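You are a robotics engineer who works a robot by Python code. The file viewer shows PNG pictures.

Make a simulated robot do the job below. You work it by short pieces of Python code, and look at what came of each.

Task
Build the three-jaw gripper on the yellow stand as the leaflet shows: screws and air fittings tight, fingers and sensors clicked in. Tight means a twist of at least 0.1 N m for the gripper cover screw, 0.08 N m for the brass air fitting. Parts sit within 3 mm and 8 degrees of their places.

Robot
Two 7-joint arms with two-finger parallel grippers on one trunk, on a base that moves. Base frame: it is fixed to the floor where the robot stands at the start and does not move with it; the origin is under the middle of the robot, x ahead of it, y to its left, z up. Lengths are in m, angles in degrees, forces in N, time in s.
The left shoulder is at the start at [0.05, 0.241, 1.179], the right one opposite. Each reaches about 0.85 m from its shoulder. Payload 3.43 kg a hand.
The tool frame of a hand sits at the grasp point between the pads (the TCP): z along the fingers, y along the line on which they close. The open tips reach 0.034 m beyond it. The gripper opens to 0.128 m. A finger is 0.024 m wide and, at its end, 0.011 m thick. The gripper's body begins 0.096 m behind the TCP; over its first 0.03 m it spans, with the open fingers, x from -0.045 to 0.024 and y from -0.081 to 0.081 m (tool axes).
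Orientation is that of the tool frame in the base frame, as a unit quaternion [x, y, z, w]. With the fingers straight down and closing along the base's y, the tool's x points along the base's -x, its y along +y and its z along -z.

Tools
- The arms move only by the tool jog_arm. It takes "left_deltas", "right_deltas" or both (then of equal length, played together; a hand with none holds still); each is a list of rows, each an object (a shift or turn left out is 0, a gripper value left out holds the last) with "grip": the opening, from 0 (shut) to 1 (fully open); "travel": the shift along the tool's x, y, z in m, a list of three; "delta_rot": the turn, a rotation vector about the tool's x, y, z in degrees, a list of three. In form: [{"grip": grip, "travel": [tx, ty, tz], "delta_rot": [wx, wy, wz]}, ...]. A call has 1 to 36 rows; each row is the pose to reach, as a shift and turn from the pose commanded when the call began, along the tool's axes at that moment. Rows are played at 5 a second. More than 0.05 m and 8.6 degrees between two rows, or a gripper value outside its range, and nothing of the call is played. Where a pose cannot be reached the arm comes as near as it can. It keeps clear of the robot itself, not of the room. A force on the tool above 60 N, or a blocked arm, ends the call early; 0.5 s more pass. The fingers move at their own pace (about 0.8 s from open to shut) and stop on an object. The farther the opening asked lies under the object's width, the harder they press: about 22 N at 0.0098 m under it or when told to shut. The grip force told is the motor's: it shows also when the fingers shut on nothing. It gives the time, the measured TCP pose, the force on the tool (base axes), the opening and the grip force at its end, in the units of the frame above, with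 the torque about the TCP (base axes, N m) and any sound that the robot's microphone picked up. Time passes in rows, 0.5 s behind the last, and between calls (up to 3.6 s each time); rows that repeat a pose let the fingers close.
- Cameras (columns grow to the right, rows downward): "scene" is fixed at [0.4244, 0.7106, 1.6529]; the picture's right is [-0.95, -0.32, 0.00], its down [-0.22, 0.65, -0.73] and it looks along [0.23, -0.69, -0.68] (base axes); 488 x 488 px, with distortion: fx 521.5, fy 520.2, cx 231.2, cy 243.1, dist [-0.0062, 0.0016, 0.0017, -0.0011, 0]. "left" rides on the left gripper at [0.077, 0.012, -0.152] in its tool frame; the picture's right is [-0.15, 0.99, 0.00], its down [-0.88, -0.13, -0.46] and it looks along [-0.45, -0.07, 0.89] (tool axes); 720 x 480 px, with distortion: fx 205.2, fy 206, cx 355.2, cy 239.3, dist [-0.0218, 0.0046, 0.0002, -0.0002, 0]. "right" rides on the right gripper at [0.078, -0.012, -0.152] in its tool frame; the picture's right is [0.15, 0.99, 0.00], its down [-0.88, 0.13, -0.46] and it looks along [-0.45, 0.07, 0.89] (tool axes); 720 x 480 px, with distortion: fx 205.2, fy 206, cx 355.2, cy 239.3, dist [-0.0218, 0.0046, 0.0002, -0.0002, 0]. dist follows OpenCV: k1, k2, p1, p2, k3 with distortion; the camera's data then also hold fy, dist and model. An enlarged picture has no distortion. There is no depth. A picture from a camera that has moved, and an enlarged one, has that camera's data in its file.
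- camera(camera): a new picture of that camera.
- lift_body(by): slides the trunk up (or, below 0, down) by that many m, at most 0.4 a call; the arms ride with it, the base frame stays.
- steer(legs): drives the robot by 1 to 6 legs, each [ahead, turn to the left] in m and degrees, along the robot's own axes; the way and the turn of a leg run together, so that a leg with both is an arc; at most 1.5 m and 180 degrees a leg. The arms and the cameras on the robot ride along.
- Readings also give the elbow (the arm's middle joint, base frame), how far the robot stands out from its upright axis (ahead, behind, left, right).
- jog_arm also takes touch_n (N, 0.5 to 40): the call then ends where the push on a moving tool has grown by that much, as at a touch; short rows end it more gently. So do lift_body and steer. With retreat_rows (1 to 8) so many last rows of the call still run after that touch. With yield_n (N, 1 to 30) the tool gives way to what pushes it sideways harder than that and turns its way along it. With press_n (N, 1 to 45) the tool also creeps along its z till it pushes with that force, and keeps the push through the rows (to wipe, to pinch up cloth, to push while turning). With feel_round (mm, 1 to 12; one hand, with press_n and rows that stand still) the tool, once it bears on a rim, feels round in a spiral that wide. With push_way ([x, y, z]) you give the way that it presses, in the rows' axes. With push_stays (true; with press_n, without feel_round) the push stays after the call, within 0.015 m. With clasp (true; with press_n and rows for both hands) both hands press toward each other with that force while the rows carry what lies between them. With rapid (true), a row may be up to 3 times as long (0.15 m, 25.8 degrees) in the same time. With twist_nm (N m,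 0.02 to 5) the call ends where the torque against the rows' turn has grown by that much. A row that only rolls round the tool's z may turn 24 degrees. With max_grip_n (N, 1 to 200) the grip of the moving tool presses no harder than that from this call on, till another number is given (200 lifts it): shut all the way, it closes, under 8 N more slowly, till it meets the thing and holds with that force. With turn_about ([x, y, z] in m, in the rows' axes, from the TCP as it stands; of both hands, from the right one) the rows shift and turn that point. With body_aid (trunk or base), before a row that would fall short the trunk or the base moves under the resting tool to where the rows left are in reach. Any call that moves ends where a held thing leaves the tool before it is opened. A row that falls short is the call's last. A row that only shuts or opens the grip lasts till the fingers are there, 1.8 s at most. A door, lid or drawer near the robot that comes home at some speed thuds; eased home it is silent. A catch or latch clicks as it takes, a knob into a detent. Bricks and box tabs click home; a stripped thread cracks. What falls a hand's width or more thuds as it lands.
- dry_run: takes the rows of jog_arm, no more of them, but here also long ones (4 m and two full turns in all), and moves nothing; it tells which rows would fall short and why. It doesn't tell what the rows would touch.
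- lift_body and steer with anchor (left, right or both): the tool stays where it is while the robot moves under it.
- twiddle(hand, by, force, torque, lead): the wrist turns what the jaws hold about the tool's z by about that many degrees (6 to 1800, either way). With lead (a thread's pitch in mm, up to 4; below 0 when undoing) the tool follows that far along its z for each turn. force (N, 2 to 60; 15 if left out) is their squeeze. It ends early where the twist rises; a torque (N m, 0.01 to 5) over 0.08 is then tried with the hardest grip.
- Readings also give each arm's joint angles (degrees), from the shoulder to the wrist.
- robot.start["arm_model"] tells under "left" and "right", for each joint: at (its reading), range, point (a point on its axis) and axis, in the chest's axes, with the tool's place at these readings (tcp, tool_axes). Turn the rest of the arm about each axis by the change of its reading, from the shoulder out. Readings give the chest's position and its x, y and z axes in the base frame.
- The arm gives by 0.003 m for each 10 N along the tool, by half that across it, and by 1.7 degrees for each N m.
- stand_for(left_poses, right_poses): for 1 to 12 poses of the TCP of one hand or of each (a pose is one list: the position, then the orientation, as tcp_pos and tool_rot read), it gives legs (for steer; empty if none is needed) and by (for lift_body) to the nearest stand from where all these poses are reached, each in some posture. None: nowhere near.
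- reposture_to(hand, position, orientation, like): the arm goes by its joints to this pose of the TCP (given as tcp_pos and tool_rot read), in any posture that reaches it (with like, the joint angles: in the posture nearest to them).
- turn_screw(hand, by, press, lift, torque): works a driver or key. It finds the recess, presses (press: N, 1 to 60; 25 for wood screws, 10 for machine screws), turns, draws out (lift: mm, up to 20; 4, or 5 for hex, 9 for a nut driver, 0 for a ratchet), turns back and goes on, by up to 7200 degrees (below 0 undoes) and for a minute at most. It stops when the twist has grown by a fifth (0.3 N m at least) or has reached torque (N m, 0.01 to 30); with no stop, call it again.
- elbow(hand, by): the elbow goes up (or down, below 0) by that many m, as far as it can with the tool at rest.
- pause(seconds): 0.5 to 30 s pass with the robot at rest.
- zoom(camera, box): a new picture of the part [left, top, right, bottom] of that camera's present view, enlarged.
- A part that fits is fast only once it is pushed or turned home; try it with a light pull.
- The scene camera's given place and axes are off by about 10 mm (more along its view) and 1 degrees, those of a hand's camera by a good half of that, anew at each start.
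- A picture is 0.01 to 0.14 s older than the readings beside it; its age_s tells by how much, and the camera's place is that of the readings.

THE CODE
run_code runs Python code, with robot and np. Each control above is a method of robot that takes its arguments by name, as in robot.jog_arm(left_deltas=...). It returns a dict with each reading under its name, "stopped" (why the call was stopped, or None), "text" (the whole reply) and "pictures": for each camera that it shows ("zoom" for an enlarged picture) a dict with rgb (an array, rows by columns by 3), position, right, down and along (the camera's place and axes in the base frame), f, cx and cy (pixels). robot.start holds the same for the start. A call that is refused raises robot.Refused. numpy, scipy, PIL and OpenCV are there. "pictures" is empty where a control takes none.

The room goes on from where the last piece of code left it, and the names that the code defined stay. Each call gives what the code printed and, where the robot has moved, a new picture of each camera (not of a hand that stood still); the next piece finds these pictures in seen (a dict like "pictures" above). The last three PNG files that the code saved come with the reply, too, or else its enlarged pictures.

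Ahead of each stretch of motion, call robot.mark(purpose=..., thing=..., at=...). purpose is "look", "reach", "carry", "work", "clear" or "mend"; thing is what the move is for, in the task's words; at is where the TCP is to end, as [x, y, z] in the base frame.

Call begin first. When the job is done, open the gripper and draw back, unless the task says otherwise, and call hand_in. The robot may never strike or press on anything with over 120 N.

Request:
begin()

```text
The code runs in /workdir/runs/start0.
time_s: 0.0
left_tcp_pos: [0.2888, 0.1004, 1.1244]
left_tool_rot: [0.0, 1.0, 0.0, 0.0]
left_ft_force: [0.2, -0.4, -0.4]
left_torque: [-0.03, -0.01, 0.03]
left_gripper_width: 0.1279
left_finger_force: 0.0
left_joint angles: [112.1, 32.5, -73.8, 121.8, -58.6, 102.5, -84.3]
left_elbow: [0.3025, 0.3917, 1.2864]
right_tcp_pos: [0.2289, -0.4552, 1.1536]
right_tool_rot: [0.0, 1.0, 0.0, 0.0]
right_ft_force: [0.8, 0.1, -0.4]
right_torque: [0.02, -0.01, -0.01]
right_gripper_width: 0.1281
right_finger_force: 0.1
right_joint angles: [103.1, -8.4, 55.9, 117.6, 59.6, 113.9, 60.2]
right_elbow: [0.3481, -0.2131, 1.2586]
trunk travel left (down, up): [-0.35, 0.051]
robot x, y, heading: [-0.0004, 0.0018, 0.3]
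stands out: [0.417, 0.28, 0.456, 0.536]
chest position: [-0.0001, 0.0016, 1.1787]
chest axes: [[1.0, 0.0, 0.0], [0.0, 1.0, 0.0], [0.0, 0.0, 1.0]]
at 0 s; pictures: scene, right, left
```

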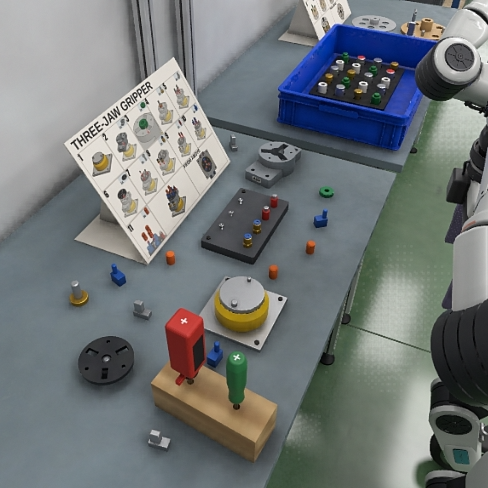

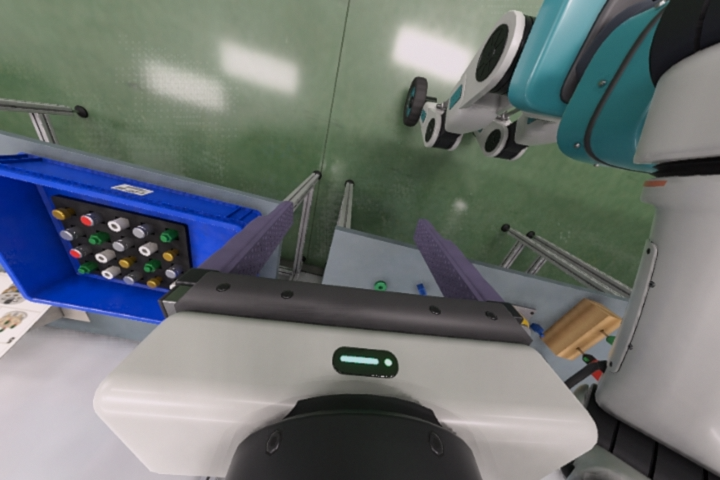

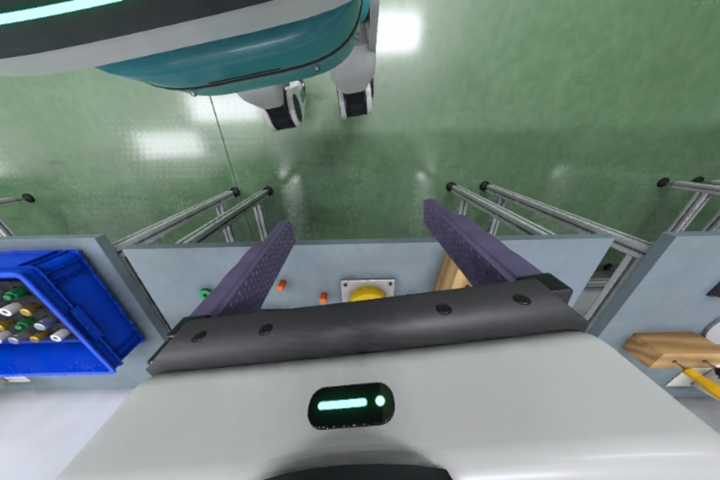

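```python
from PIL import Image
import numpy as np
print(robot.start.keys())
print(robot.start['arm_model'])
for k,v in robot.start['pictures'].items():
    print(k,{a:b for a,b in v.items() if a!='rgb'})
def Z(cam,box,name=None):
    r=robot.zoom(camera=cam,box=box)
    p=r['pictures']['zoom']
    if name: Image.fromarray(p['rgb']).save(name)
    return p
p=Z('scene',[60,50,240,270],'a.png'); print(p['rgb'].shape,{a:b for a,b in p.items() if a!='rgb'})
p=Z('scene',[60,90,160,190],'b.png')
p=Z('scene',[125,55,225,155],'c.png')
```

```text
dict_keys(['stopped', 'text', 'time_s', 'left_tcp_pos', 'left_tool_rot', 'left_ft_force', 'left_torque', 'left_gripper_width', 'left_finger_force', 'left_joint angles', 'left_elbow', 'right_tcp_pos', 'right_tool_rot', 'right_ft_force', 'right_torque', 'right_gripper_width', 'right_finger_force', 'right_joint angles', 'right_elbow', 'trunk travel left (down, up)', 'robot x, y, heading', 'stands out', 'chest position', 'chest axes', 'pictures', 'arm_model'])
{'left': {'at': [112.13, 32.46, -73.79, 121.85, -58.55, 102.49, -84.32], 'range': [[-66.0, 170.0], [-23.0, 147.0], [-147.0, 147.0], [2.0, 144.0], [-164.0, 164.0], [-115.0, 115.0], [-172.0, 172.0]], 'point': [[0.05, 0.1767, 0.0], [0.05, 0.2411, 0.0], [0.1227, 0.2911, 0.0296], [0.2997, 0.3913, 0.1076], [0.3077, 0.2986, 0.1386], [0.2881, 0.1005, 0.1828], [0.288, 0.1004, 0.1278]], 'axis': [[0.0, -1.0, 0.0], [-0.3767, 0.0, 0.9263], [-0.7816, -0.5367, -0.3179], [0.5005, -0.2356, -0.833], [0.0963, 0.9714, -0.2169], [0.9951, -0.0987, -0.0005], [0.0005, 0.0005, 1.0]], 'slides': [False, False, False, False, False, False, False], 'tcp': [0.2879, 0.1003, -0.0532], 'tool_axes': [[-1.0, -0.0003, 0.0005], [-0.0003, 1.0, -0.0005], [-0.0005, -0.0005, -1.0]]}, 'right': {'at': [103.06, -8.38, 55.91, 117.56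, 59.55, 113.88, 60.23], 'range': [[-66.0, 170.0], [-23.0, 147.0], [-147.0, 147.0], [2.0, 144.0], [-164.0, 164.0], [-115.0, 115.0], [-172.0, 172.0]], 'point': [[0.05, -0.1768, 0.0], [0.05, -0.2412, 0.0], [0.1396, -0.2276, 0.0208], [0.3486, -0.2123, 0.0807], [0.322, -0.2935, 0.1289], [0.2294, -0.4555, 0.2115], [0.2294, -0.4555, 0.1565]], 'axis': [[0.0, -1.0, 0.0], [0.2259, 0.0, -0.9742], [0.9637, 0.1458, 0.2235], [0.2667, -0.5545, -0.7883], [-0.4539, -0.7938, 0.4048], [0.8681, -0.4964, 0.0], [0.0, 0.0, -1.0]], 'slides': [False, False, False, False, False, False, False], 'tcp': [0.2294, -0.4555, -0.0245], 'tool_axes': [[-1.0, -0.0001, 0.0], [-0.0001, 1.0, 0.0], [0.0, 0.0, -1.0]]}}
scene {'position': array([0.4244, 0.7106, 1.6529]), 'right': array([-0.9488, -0.3159,  0.    ]), 'down': array([-0.2158,  0.6482, -0.7303]), 'along': array([ 0.2307, -0.6929, -0.6832]), 'f': 521.5, 'cx': 231.2, 'cy': 243.1, 'fy': 520.2, 'dist': array([-0.0062,  0.0016,  0.0017, -0.0011,  0.    ]), 'model': 'radial', 'age_s': 0.107}
right {'position': array([ 0.1523, -0.4647,  1.3064]), 'right': array([-1.447e-01,  9.895e-01,  4.000e-04]), 'down': array([0.8809, 0.1286, 0.4555]), 'along': array([ 0.4507,  0.0663, -0.8902]), 'f': 205.2, 'cx': 355.2, 'cy': 239.3, 'fy': 206.0, 'dist': array([-0.0218,  0.0046,  0.0002, -0.0002,  0.    ]), 'model': 'radial', 'age_s': 0.109}
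left {'position': array([0.2104, 0.112 , 1.2777]), 'right': array([ 0.1476,  0.9891, -0.0013]), 'down': array([ 0.8808, -0.1309,  0.4549]), 'along': array([ 0.4498, -0.0682, -0.8905]), 'f': 205.2, 'cx': 355.2, 'cy': 239.3, 'fy': 206.0, 'dist': array([-0.0218,  0.0046,  0.0002, -0.0002,  0.    ]), 'model': 'radial', 'age_s': 0.105}
(488, 488, 3) {'position': array([0.4244, 0.7106, 1.6529]), 'right': array([-0.9488, -0.3159,  0.    ]), 'down': array([-0.2158,  0.6482, -0.7303]), 'along': array([ 0.2307, -0.6929, -0.6832]), 'f': 1151.0, 'cx': 423.2, 'cy': 428.3, 'age_s': 0.107}
at 0 s; pictures: a.png, b.png, c.png
```

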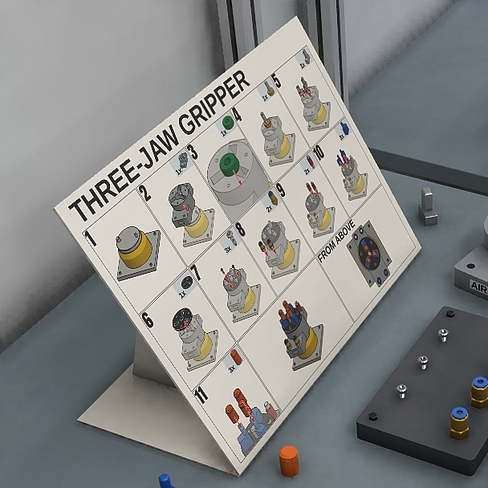

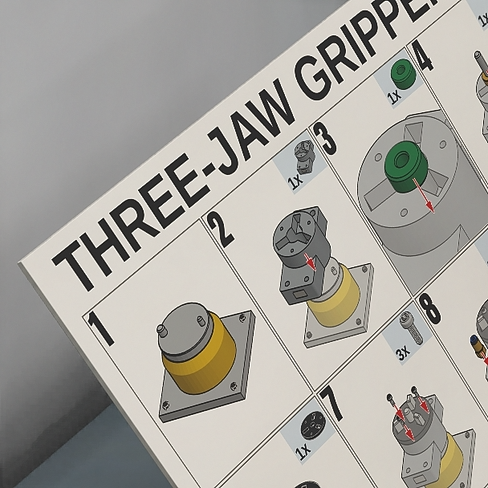

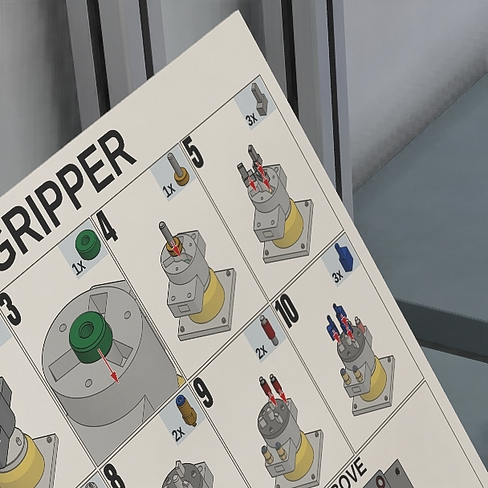

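```python
import cv2
S=robot.start['pictures']['scene']
def mosaic(cam,x0,y0,x1,y1,step=76,size=81,scale=6):
    # undistorted virtual image with f*scale
    tiles=[]
    for y in range(y0,y1,step):
        for x in range(x0,x1,step):
            xx=min(x,488-size); yy=min(y,488-size)
            tiles.append(Z(cam,[xx,yy,xx+size,yy+size]))
    return tiles
tiles=mosaic('scene',0,0,488,488)
print(len(tiles))
for t in tiles[:3]: print(t['f'],t['cx'],t['cy'],t['rgb'].shape)
F=521.5*6; CX=231.2*6; CY=243.1*6
big=np.zeros((488*6,488*6,3),np.uint8)
for t in tiles:
    s=F/t['f']
    M=np.array([[s,0,CX-s*t['cx']],[0,s,CY-s*t['cy']]])
    w=cv2.warpAffine(t['rgb'],M,(488*6,488*6),flags=cv2.INTER_CUBIC)
    m=cv2.warpAffine(np.pad(np.ones((484,484),np.uint8),2),M,(488*6,488*6),flags=cv2.INTER_NEAREST)>0
    big[m]=w[m]
Image.fromarray(big).save('big0.png')
BIG0=dict(rgb=big,position=S['position'],right=S['right'],down=S['down'],along=S['along'],f=F,cx=CX,cy=CY)
src=np.float32([[64,143],[174,57],[231,161],[148,265]])*6
dst=np.float32([[0,0],[2000,0],[2000,1500],[0,1500]])
H=cv2.getPerspectiveTransform(src,dst)
leaf=cv2.warpPerspective(big,H,(2000,1500),flags=cv2.INTER_CUBIC)
Image.fromarray(leaf).save('leaf.png')
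```

```text
49
3106.4 1381.3 1458.3 (488, 488, 3)
3109.6 928.5 1458.8 (488, 488, 3)
3112.9 474.7 1459.8 (488, 488, 3)
at 0 s; pictures: leaf.png
```

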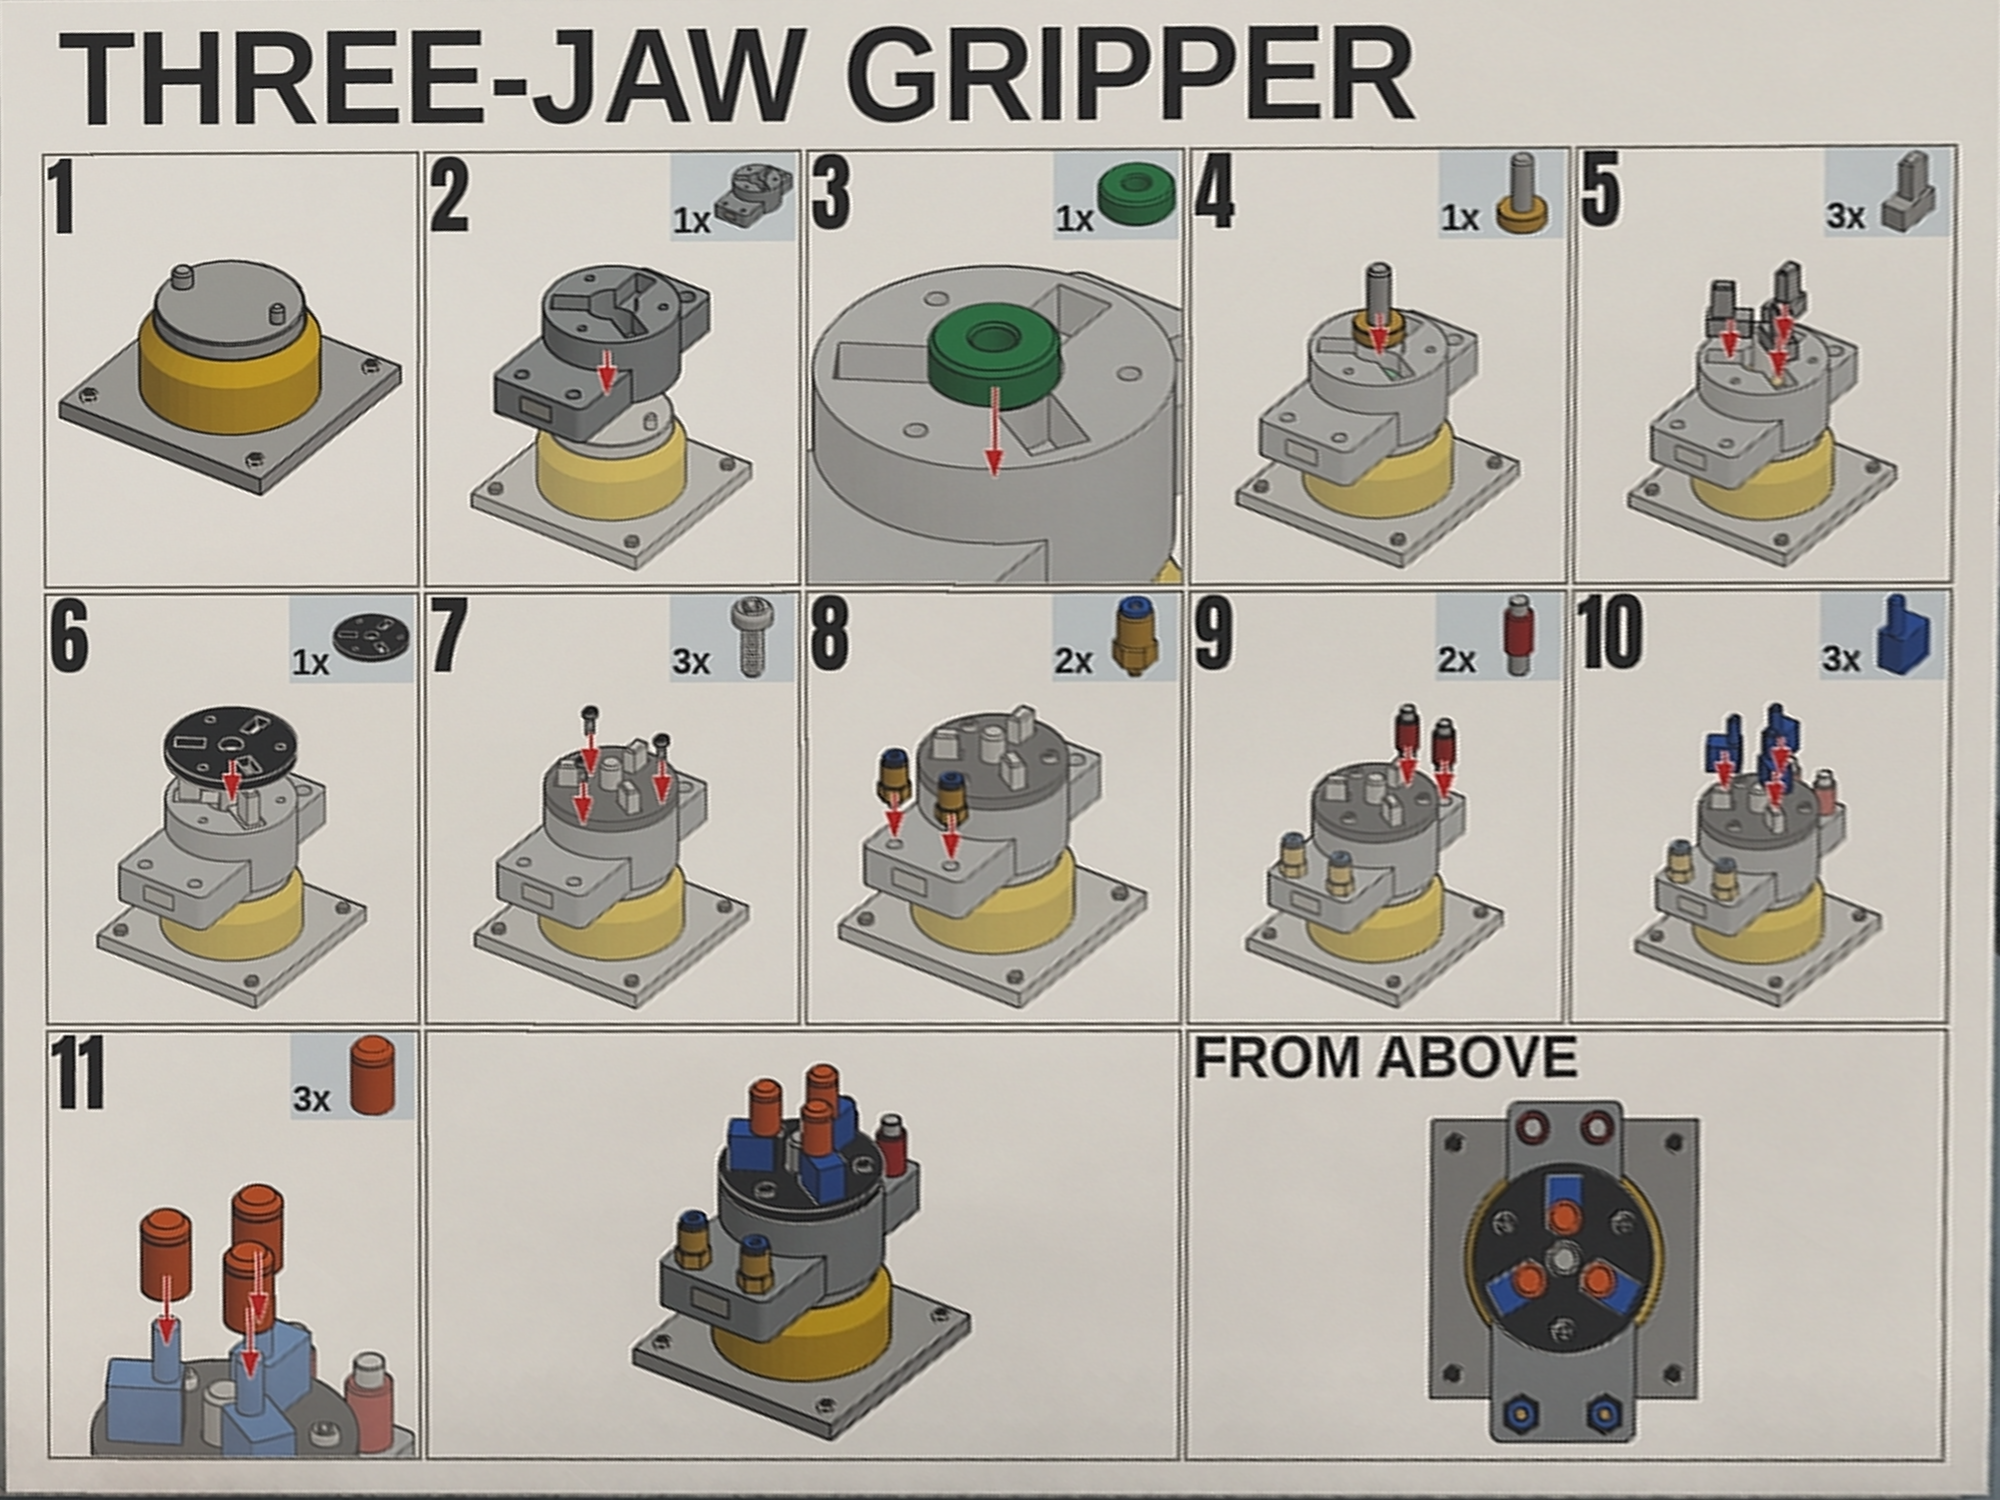

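```python
def crop(img,box,name,s=1.0):
    c=img[box[1]:box[3],box[0]:box[2]]
    if s!=1: c=cv2.resize(c,None,fx=s,fy=s,interpolation=cv2.INTER_CUBIC)
    Image.fromarray(c).save(name)
crop(big,[1100,750,2100,1750],'a.png',1.5)
crop(big,[900,1450,1900,2450],'b.png',1.5)
crop(big,[300,1450,1700,2850],'c.png',1.1)
```

```text
at 0 s; pictures: a.png, b.png, c.png
```

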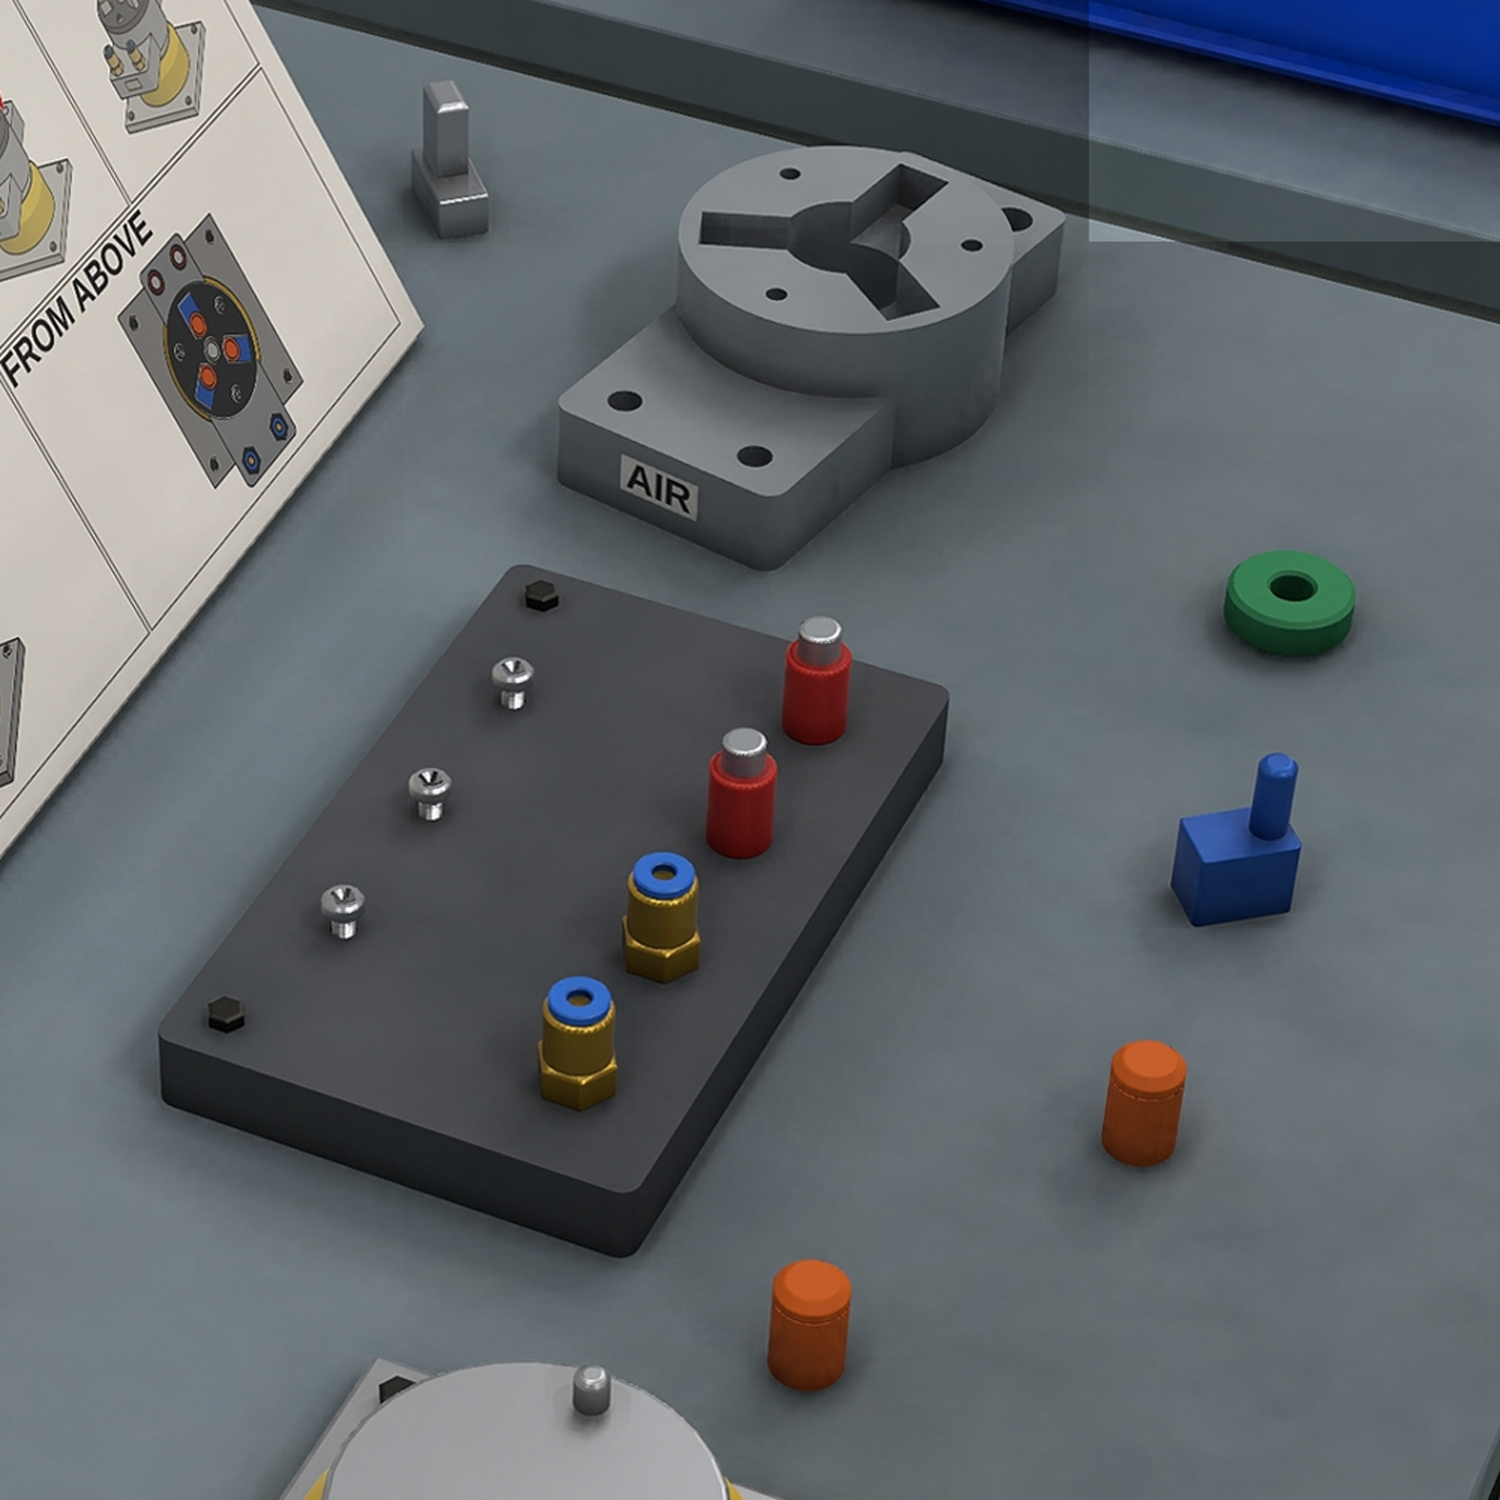

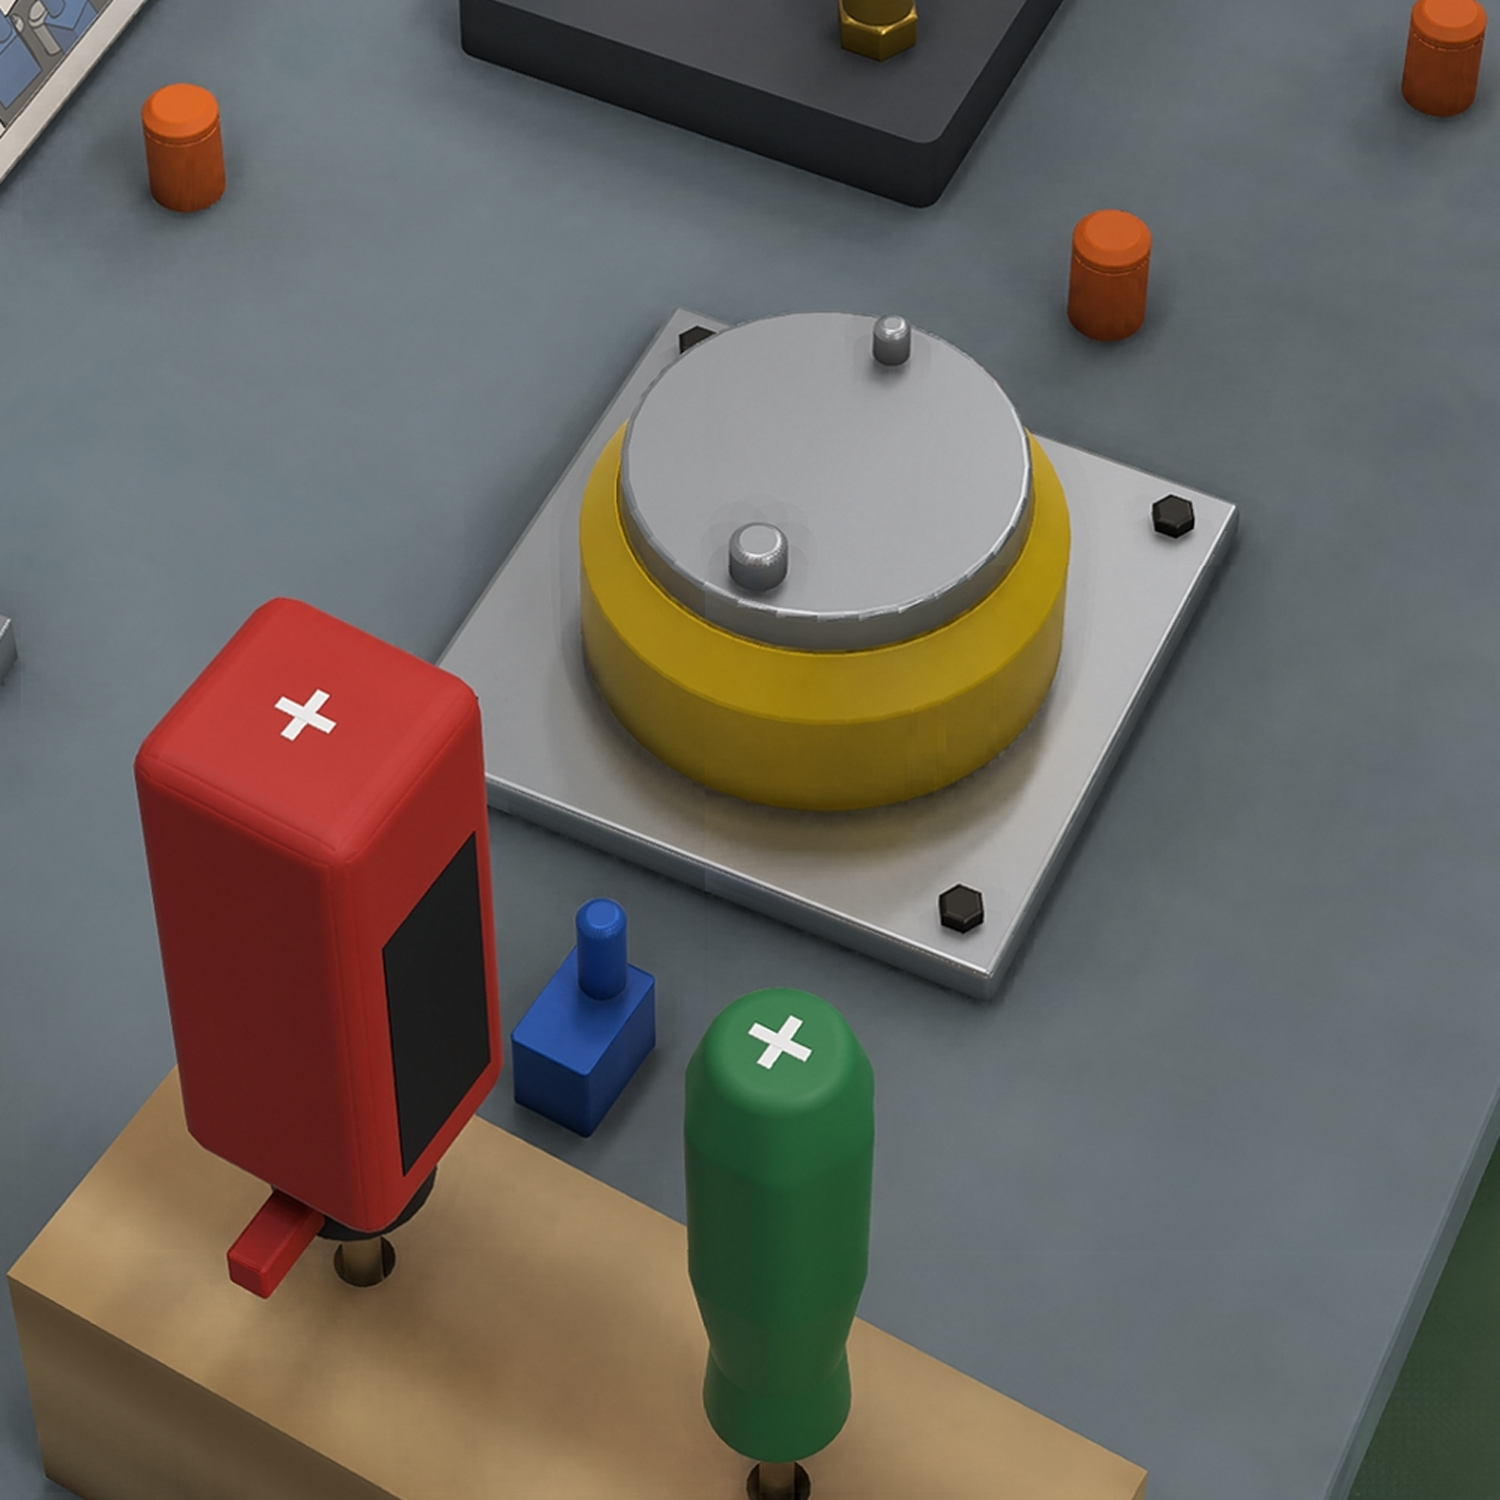

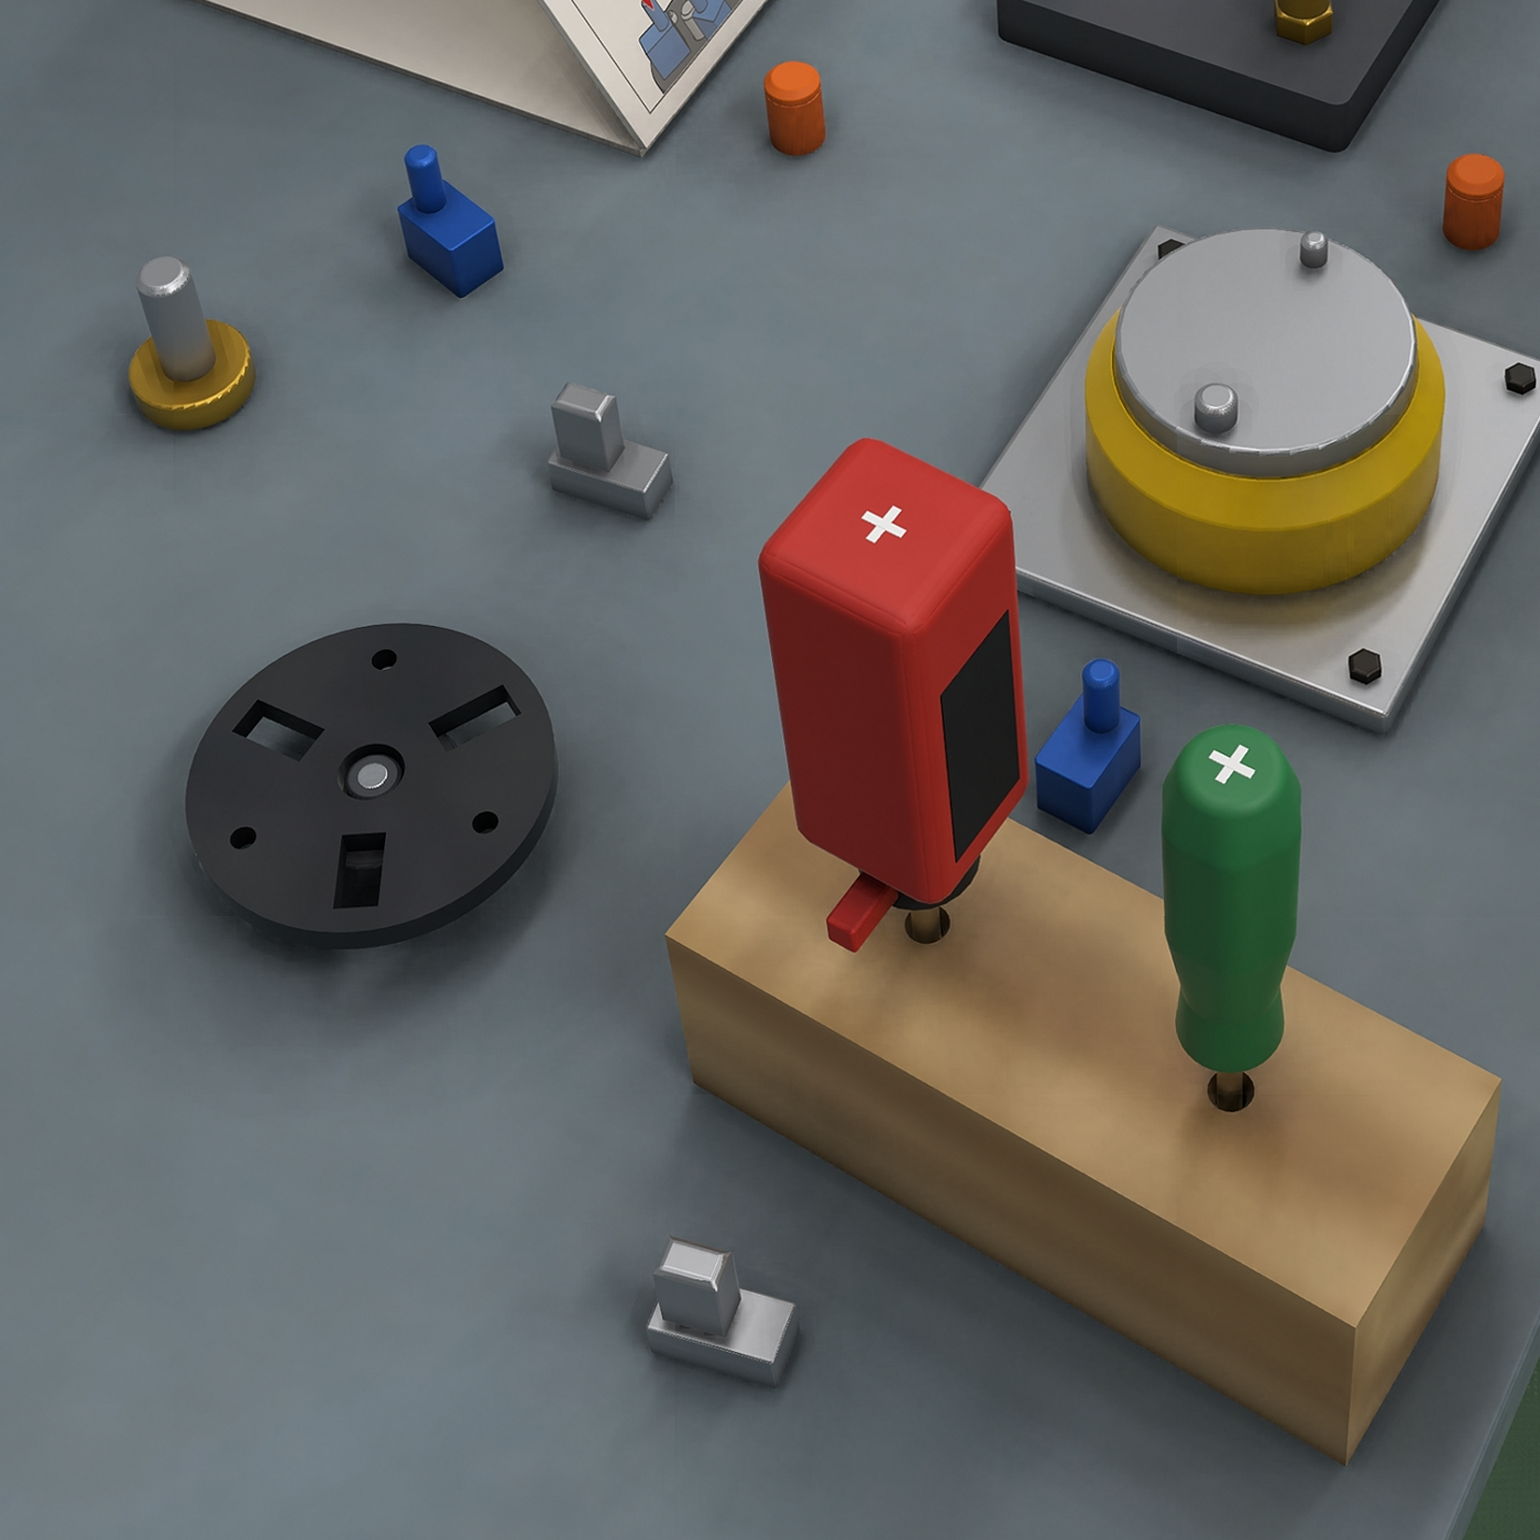

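```python
L1=Z('left',[300,240,420,320],'a.png'); print(L1['rgb'].shape,{a:b for a,b in L1.items() if a!='rgb'})
L2=Z('left',[190,240,310,320],'b.png')
R1=Z('right',[350,240,470,320],'c.png')
```

```text
(482, 720, 3) {'position': array([0.2104, 0.112 , 1.2777]), 'right': array([ 0.1476,  0.9891, -0.0013]), 'down': array([ 0.8808, -0.1309,  0.4549]), 'along': array([ 0.4498, -0.0682, -0.8905]), 'f': 1225.0, 'cx': 330.9, 'cy': -2.3, 'age_s': 0.105}
at 0 s; pictures: a.png, b.png, c.png
```

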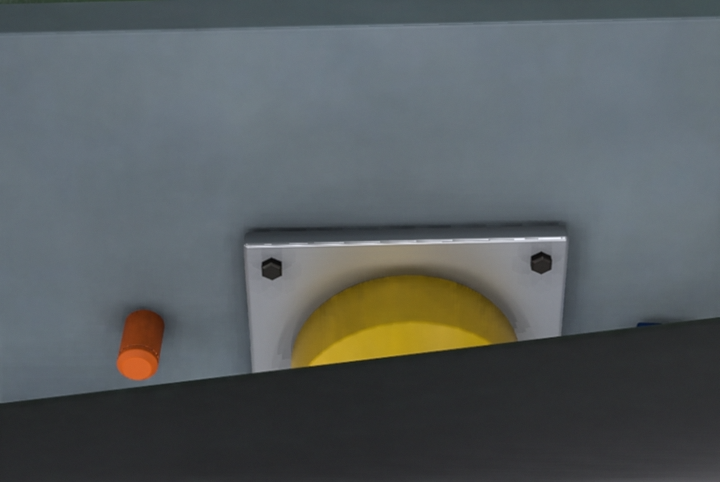

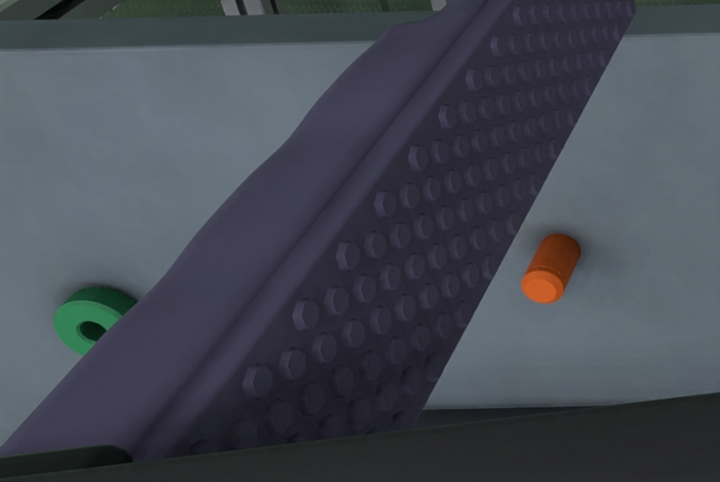

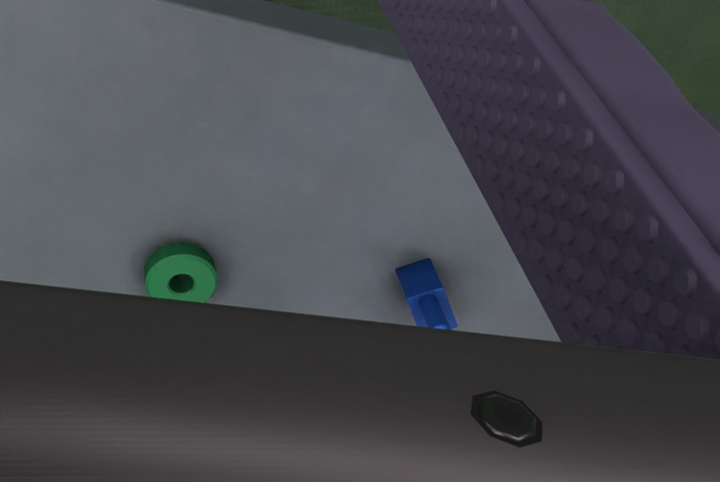

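```python
from scipy.spatial.transform import Rotation as Rot
from scipy.optimize import least_squares
np.set_printoptions(precision=4,suppress=True,linewidth=160)
def ray(p,u,v):
    if 'dist' in p:
        K=np.array([[p['f'],0,p['cx']],[0,p['fy'],p['cy']],[0,0,1]])
        x,y=cv2.undistortPoints(np.array([[[u,v]]],float),K,np.array(p['dist']))[0,0]
    else:
        x=(u-p['cx'])/p['f']; y=(v-p['cy'])/p['f']
    d=x*p['right']+y*p['down']+p['along']
    return np.array(p['position']),d/np.linalg.norm(d)
def tri(*obs):
    A=np.zeros((3,3));b=np.zeros(3)
    rs=[ray(*o) for o in obs]
    for o,d in rs:
        M=np.eye(3)-np.outer(d,d);A+=M;b+=M@o
    X=np.linalg.solve(A,b)
    return X,[round(float(np.linalg.norm(np.cross(X-o,d)))*1000,2) for o,d in rs]
def onz(p,u,v,z):
    o,d=ray(p,u,v); return o+d*(z-o[2])/d[2]
def proj(p,X):
    q=np.array(X)-p['position']; z=q@p['along']
    return np.array([p['cx']+p['f']*(q@p['right'])/z,p['cy']+p['f']*(q@p['down'])/z]).T
A=lambda u,v:(BIG0,1100+u/1.5,750+v/1.5)
B=lambda u,v:(BIG0,900+u/1.5,1450+v/1.5)
C=lambda u,v:(BIG0,300+u/1.1,1450+v/1.1)
print('bolt FR',tri(B(1173,511),(L1,272,270)))
print('bolt FL',tri(B(961,903),(L1,541,264)))
print('tip1',tri(B(1111,231),(L1,137,365)))
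print('tip2',tri(A(1149,1060),(L2,541,287)))
print('ring',tri(A(1293,585),(L2,92,331),(R1,181,283)))
print('ring',tri((L2,92,331),(R1,181,283)))
print(robot.start['left_tcp_pos'],robot.start['left_tool_rot'])
print(robot.start['text'])
```

```text
bolt FR (array([0.5459, 0.0352, 0.8651]), [1.65, 1.65])
bolt FL (array([0.5609, 0.1494, 0.8633]), [1.53, 1.53])
tip1 (array([ 0.5782, -0.0295,  0.879 ]), [2.32, 2.32])
tip2 (array([ 0.5202, -0.126 ,  0.8802]), [2.08, 2.08])
ring (array([ 0.5226, -0.3414,  0.8636]), [5.19, 3.06, 7.26])
ring (array([ 0.5215, -0.3401,  0.8613]), [4.89, 4.89])
[0.2888, 0.1004, 1.1244] [0.0, 1.0, 0.0, 0.0]
time_s: 0.0
left_tcp_pos: [0.2888, 0.1004, 1.1244]
left_tool_rot: [0.0, 1.0, 0.0, 0.0]
left_ft_force: [0.2, -0.4, -0.4]
left_torque: [-0.03, -0.01, 0.03]
left_gripper_width: 0.1279
left_finger_force: 0.0
left_joint angles: [112.1, 32.5, -73.8, 121.8, -58.6, 102.5, -84.3]
left_elbow: [0.3025, 0.3917, 1.2864]
right_tcp_pos: [0.2289, -0.4552, 1.1536]
right_tool_rot: [0.0, 1.0, 0.0, 0.0]
right_ft_force: [0.8, 0.1, -0.4]
right_torque: [0.02, -0.01, -0.01]
right_gripper_width: 0.1281
right_finger_force: 0.1
right_joint angles: [103.1, -8.4, 55.9, 117.6, 59.6, 113.9, 60.2]
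right_elbow: [0.3481, -0.2131, 1.2586]
trunk travel left (down, up): [-0.35, 0.051]
robot x, y, heading: [-0.0004, 0.0018, 0.3]
stands out: [0.417, 0.28, 0.456, 0.536]
chest position: [-0.0001, 0.0016, 1.1787]
chest axes: [[1.0, 0.0, 0.0], [0.0, 1.0, 0.0], [0.0, 0.0, 1.0]]
at 0 s; pictures: none, as the robot has not moved
```

```python
def ortho(p,z,xr,yr,res,name=None,grid=None):
    # image: up = +x, left = +y
    xs=np.arange(xr[1],xr[0],-res); ys=np.arange(yr[1],yr[0],-res)
    X,Y=np.meshgrid(xs,ys,indexing='ij')
    P=np.stack([X,Y,np.full_like(X,z)],-1)-p['position']
    d=P@p['along']
    u=p['cx']+p['f']*(P@p['right'])/d; v=p['cy']+p['f']*(P@p['down'])/d
    im=cv2.remap(p['rgb'],u.astype(np.float32),v.astype(np.float32),cv2.INTER_CUBIC)
    if grid:
        for x in np.arange(np.ceil(xr[0]/grid)*grid,xr[1],grid):
            r=int(round((xr[1]-x)/res)); cv2.line(im,(0,r),(12,r),(255,255,0),1); cv2.putText(im,'%.3f'%x,(14,r+4),0,0.4,(255,255,0),1)
            for y in np.arange(np.ceil(yr[0]/grid)*grid,yr[1],grid):
                c=int(round((yr[1]-y)/res)); cv2.drawMarker(im,(c,r),(255,255,0),cv2.MARKER_CROSS,5,1)
        for y in np.arange(np.ceil(yr[0]/grid)*grid,yr[1],grid):
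            c=int(round((yr[1]-y)/res)); cv2.putText(im,'%.3f'%y,(c-18,12),0,0.4,(255,255,0),1)
    if name: Image.fromarray(im).save(name)
    return im
ortho(BIG0,0.853,(0.40,1.0),(-0.6,0.55),0.0006,'a.png',0.05);
```

```text
at 0 s; pictures: a.png
```

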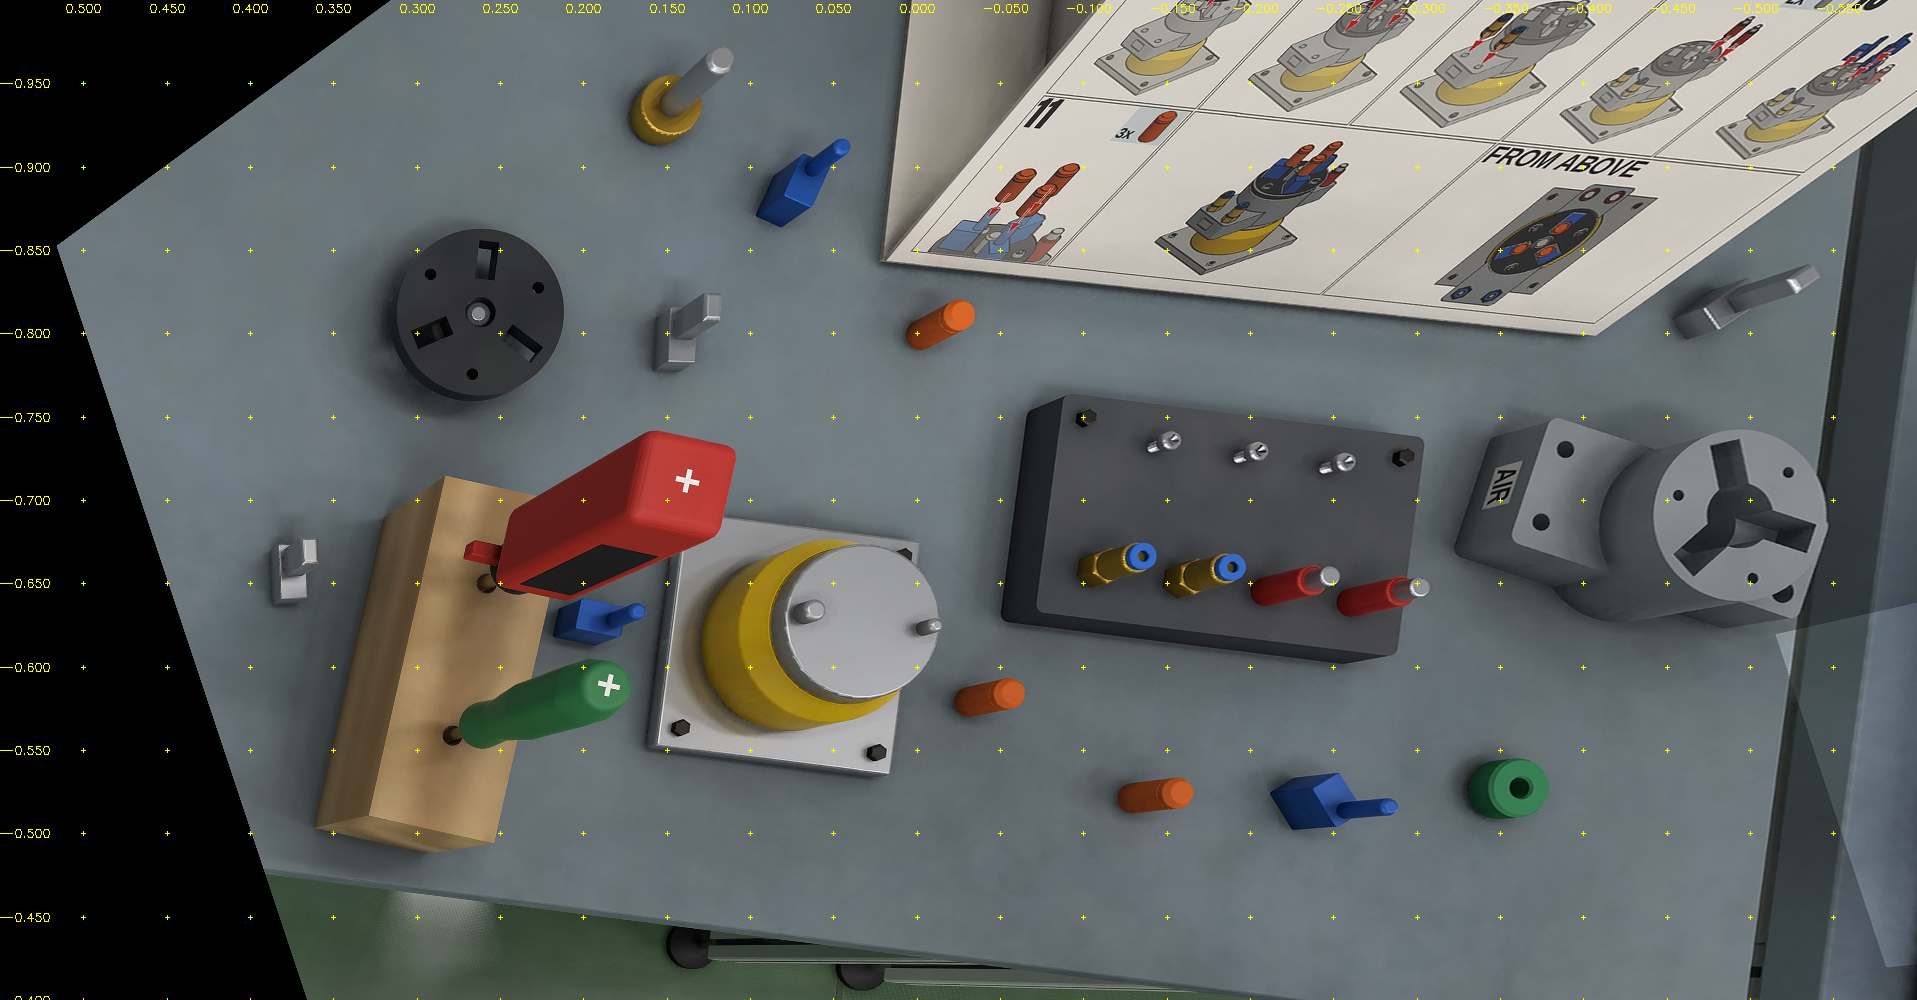

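```python
def Rz(a): return Rot.from_euler('z',a,degrees=True)
R0=Rot.from_quat([0,1,0,0])
def ori(yaw): return Rz(yaw)*R0
def pose(x,y,z,yaw): return [x,y,z]+[float(v) for v in ori(yaw).as_quat()]
LP=[pose(0.932,0.152,0.925,0),pose(0.882,0.08,0.895,-30),pose(0.796,0.147,0.9,0),pose(0.655,0.377,0.9,0),pose(0.795,0.28,0.91,0),pose(0.635,0.28,1.15,0),pose(0.71,-0.225,1.07,0),pose(0.615,0.085,1.16,0),pose(0.615,0.085,0.98,0),pose(0.626,0.2,0.895,90)]
RP=[pose(0.675,-0.425,0.91,-108),pose(0.527,-0.348,0.895,0),pose(0.815,-0.475,0.9,-60),pose(0.52,-0.235,0.895,90),pose(0.80,-0.003,0.9,0),pose(0.615,0.085,0.97,-6),pose(0.545,0.1,0.98,0),pose(0.68,0.1,0.98,0)]
r=robot.stand_for(left_poses=LP,right_poses=RP); print(r['text'])
r=robot.stand_for(left_poses=LP); print(r['text'])
r=robot.stand_for(right_poses=RP); print(r['text'])
crop(big,[2000,0,2928,2928],'a.png',0.5)
```

```text
legs: None
by: None
legs: [[0.0, -18.4], [0.2372, 0.0], [0.0, -11.6]]
by: 0.0
legs: [[0.225, 0.0], [0.0, 60.0]]
by: -0.2
at 0 s; pictures: scene, a.png
```

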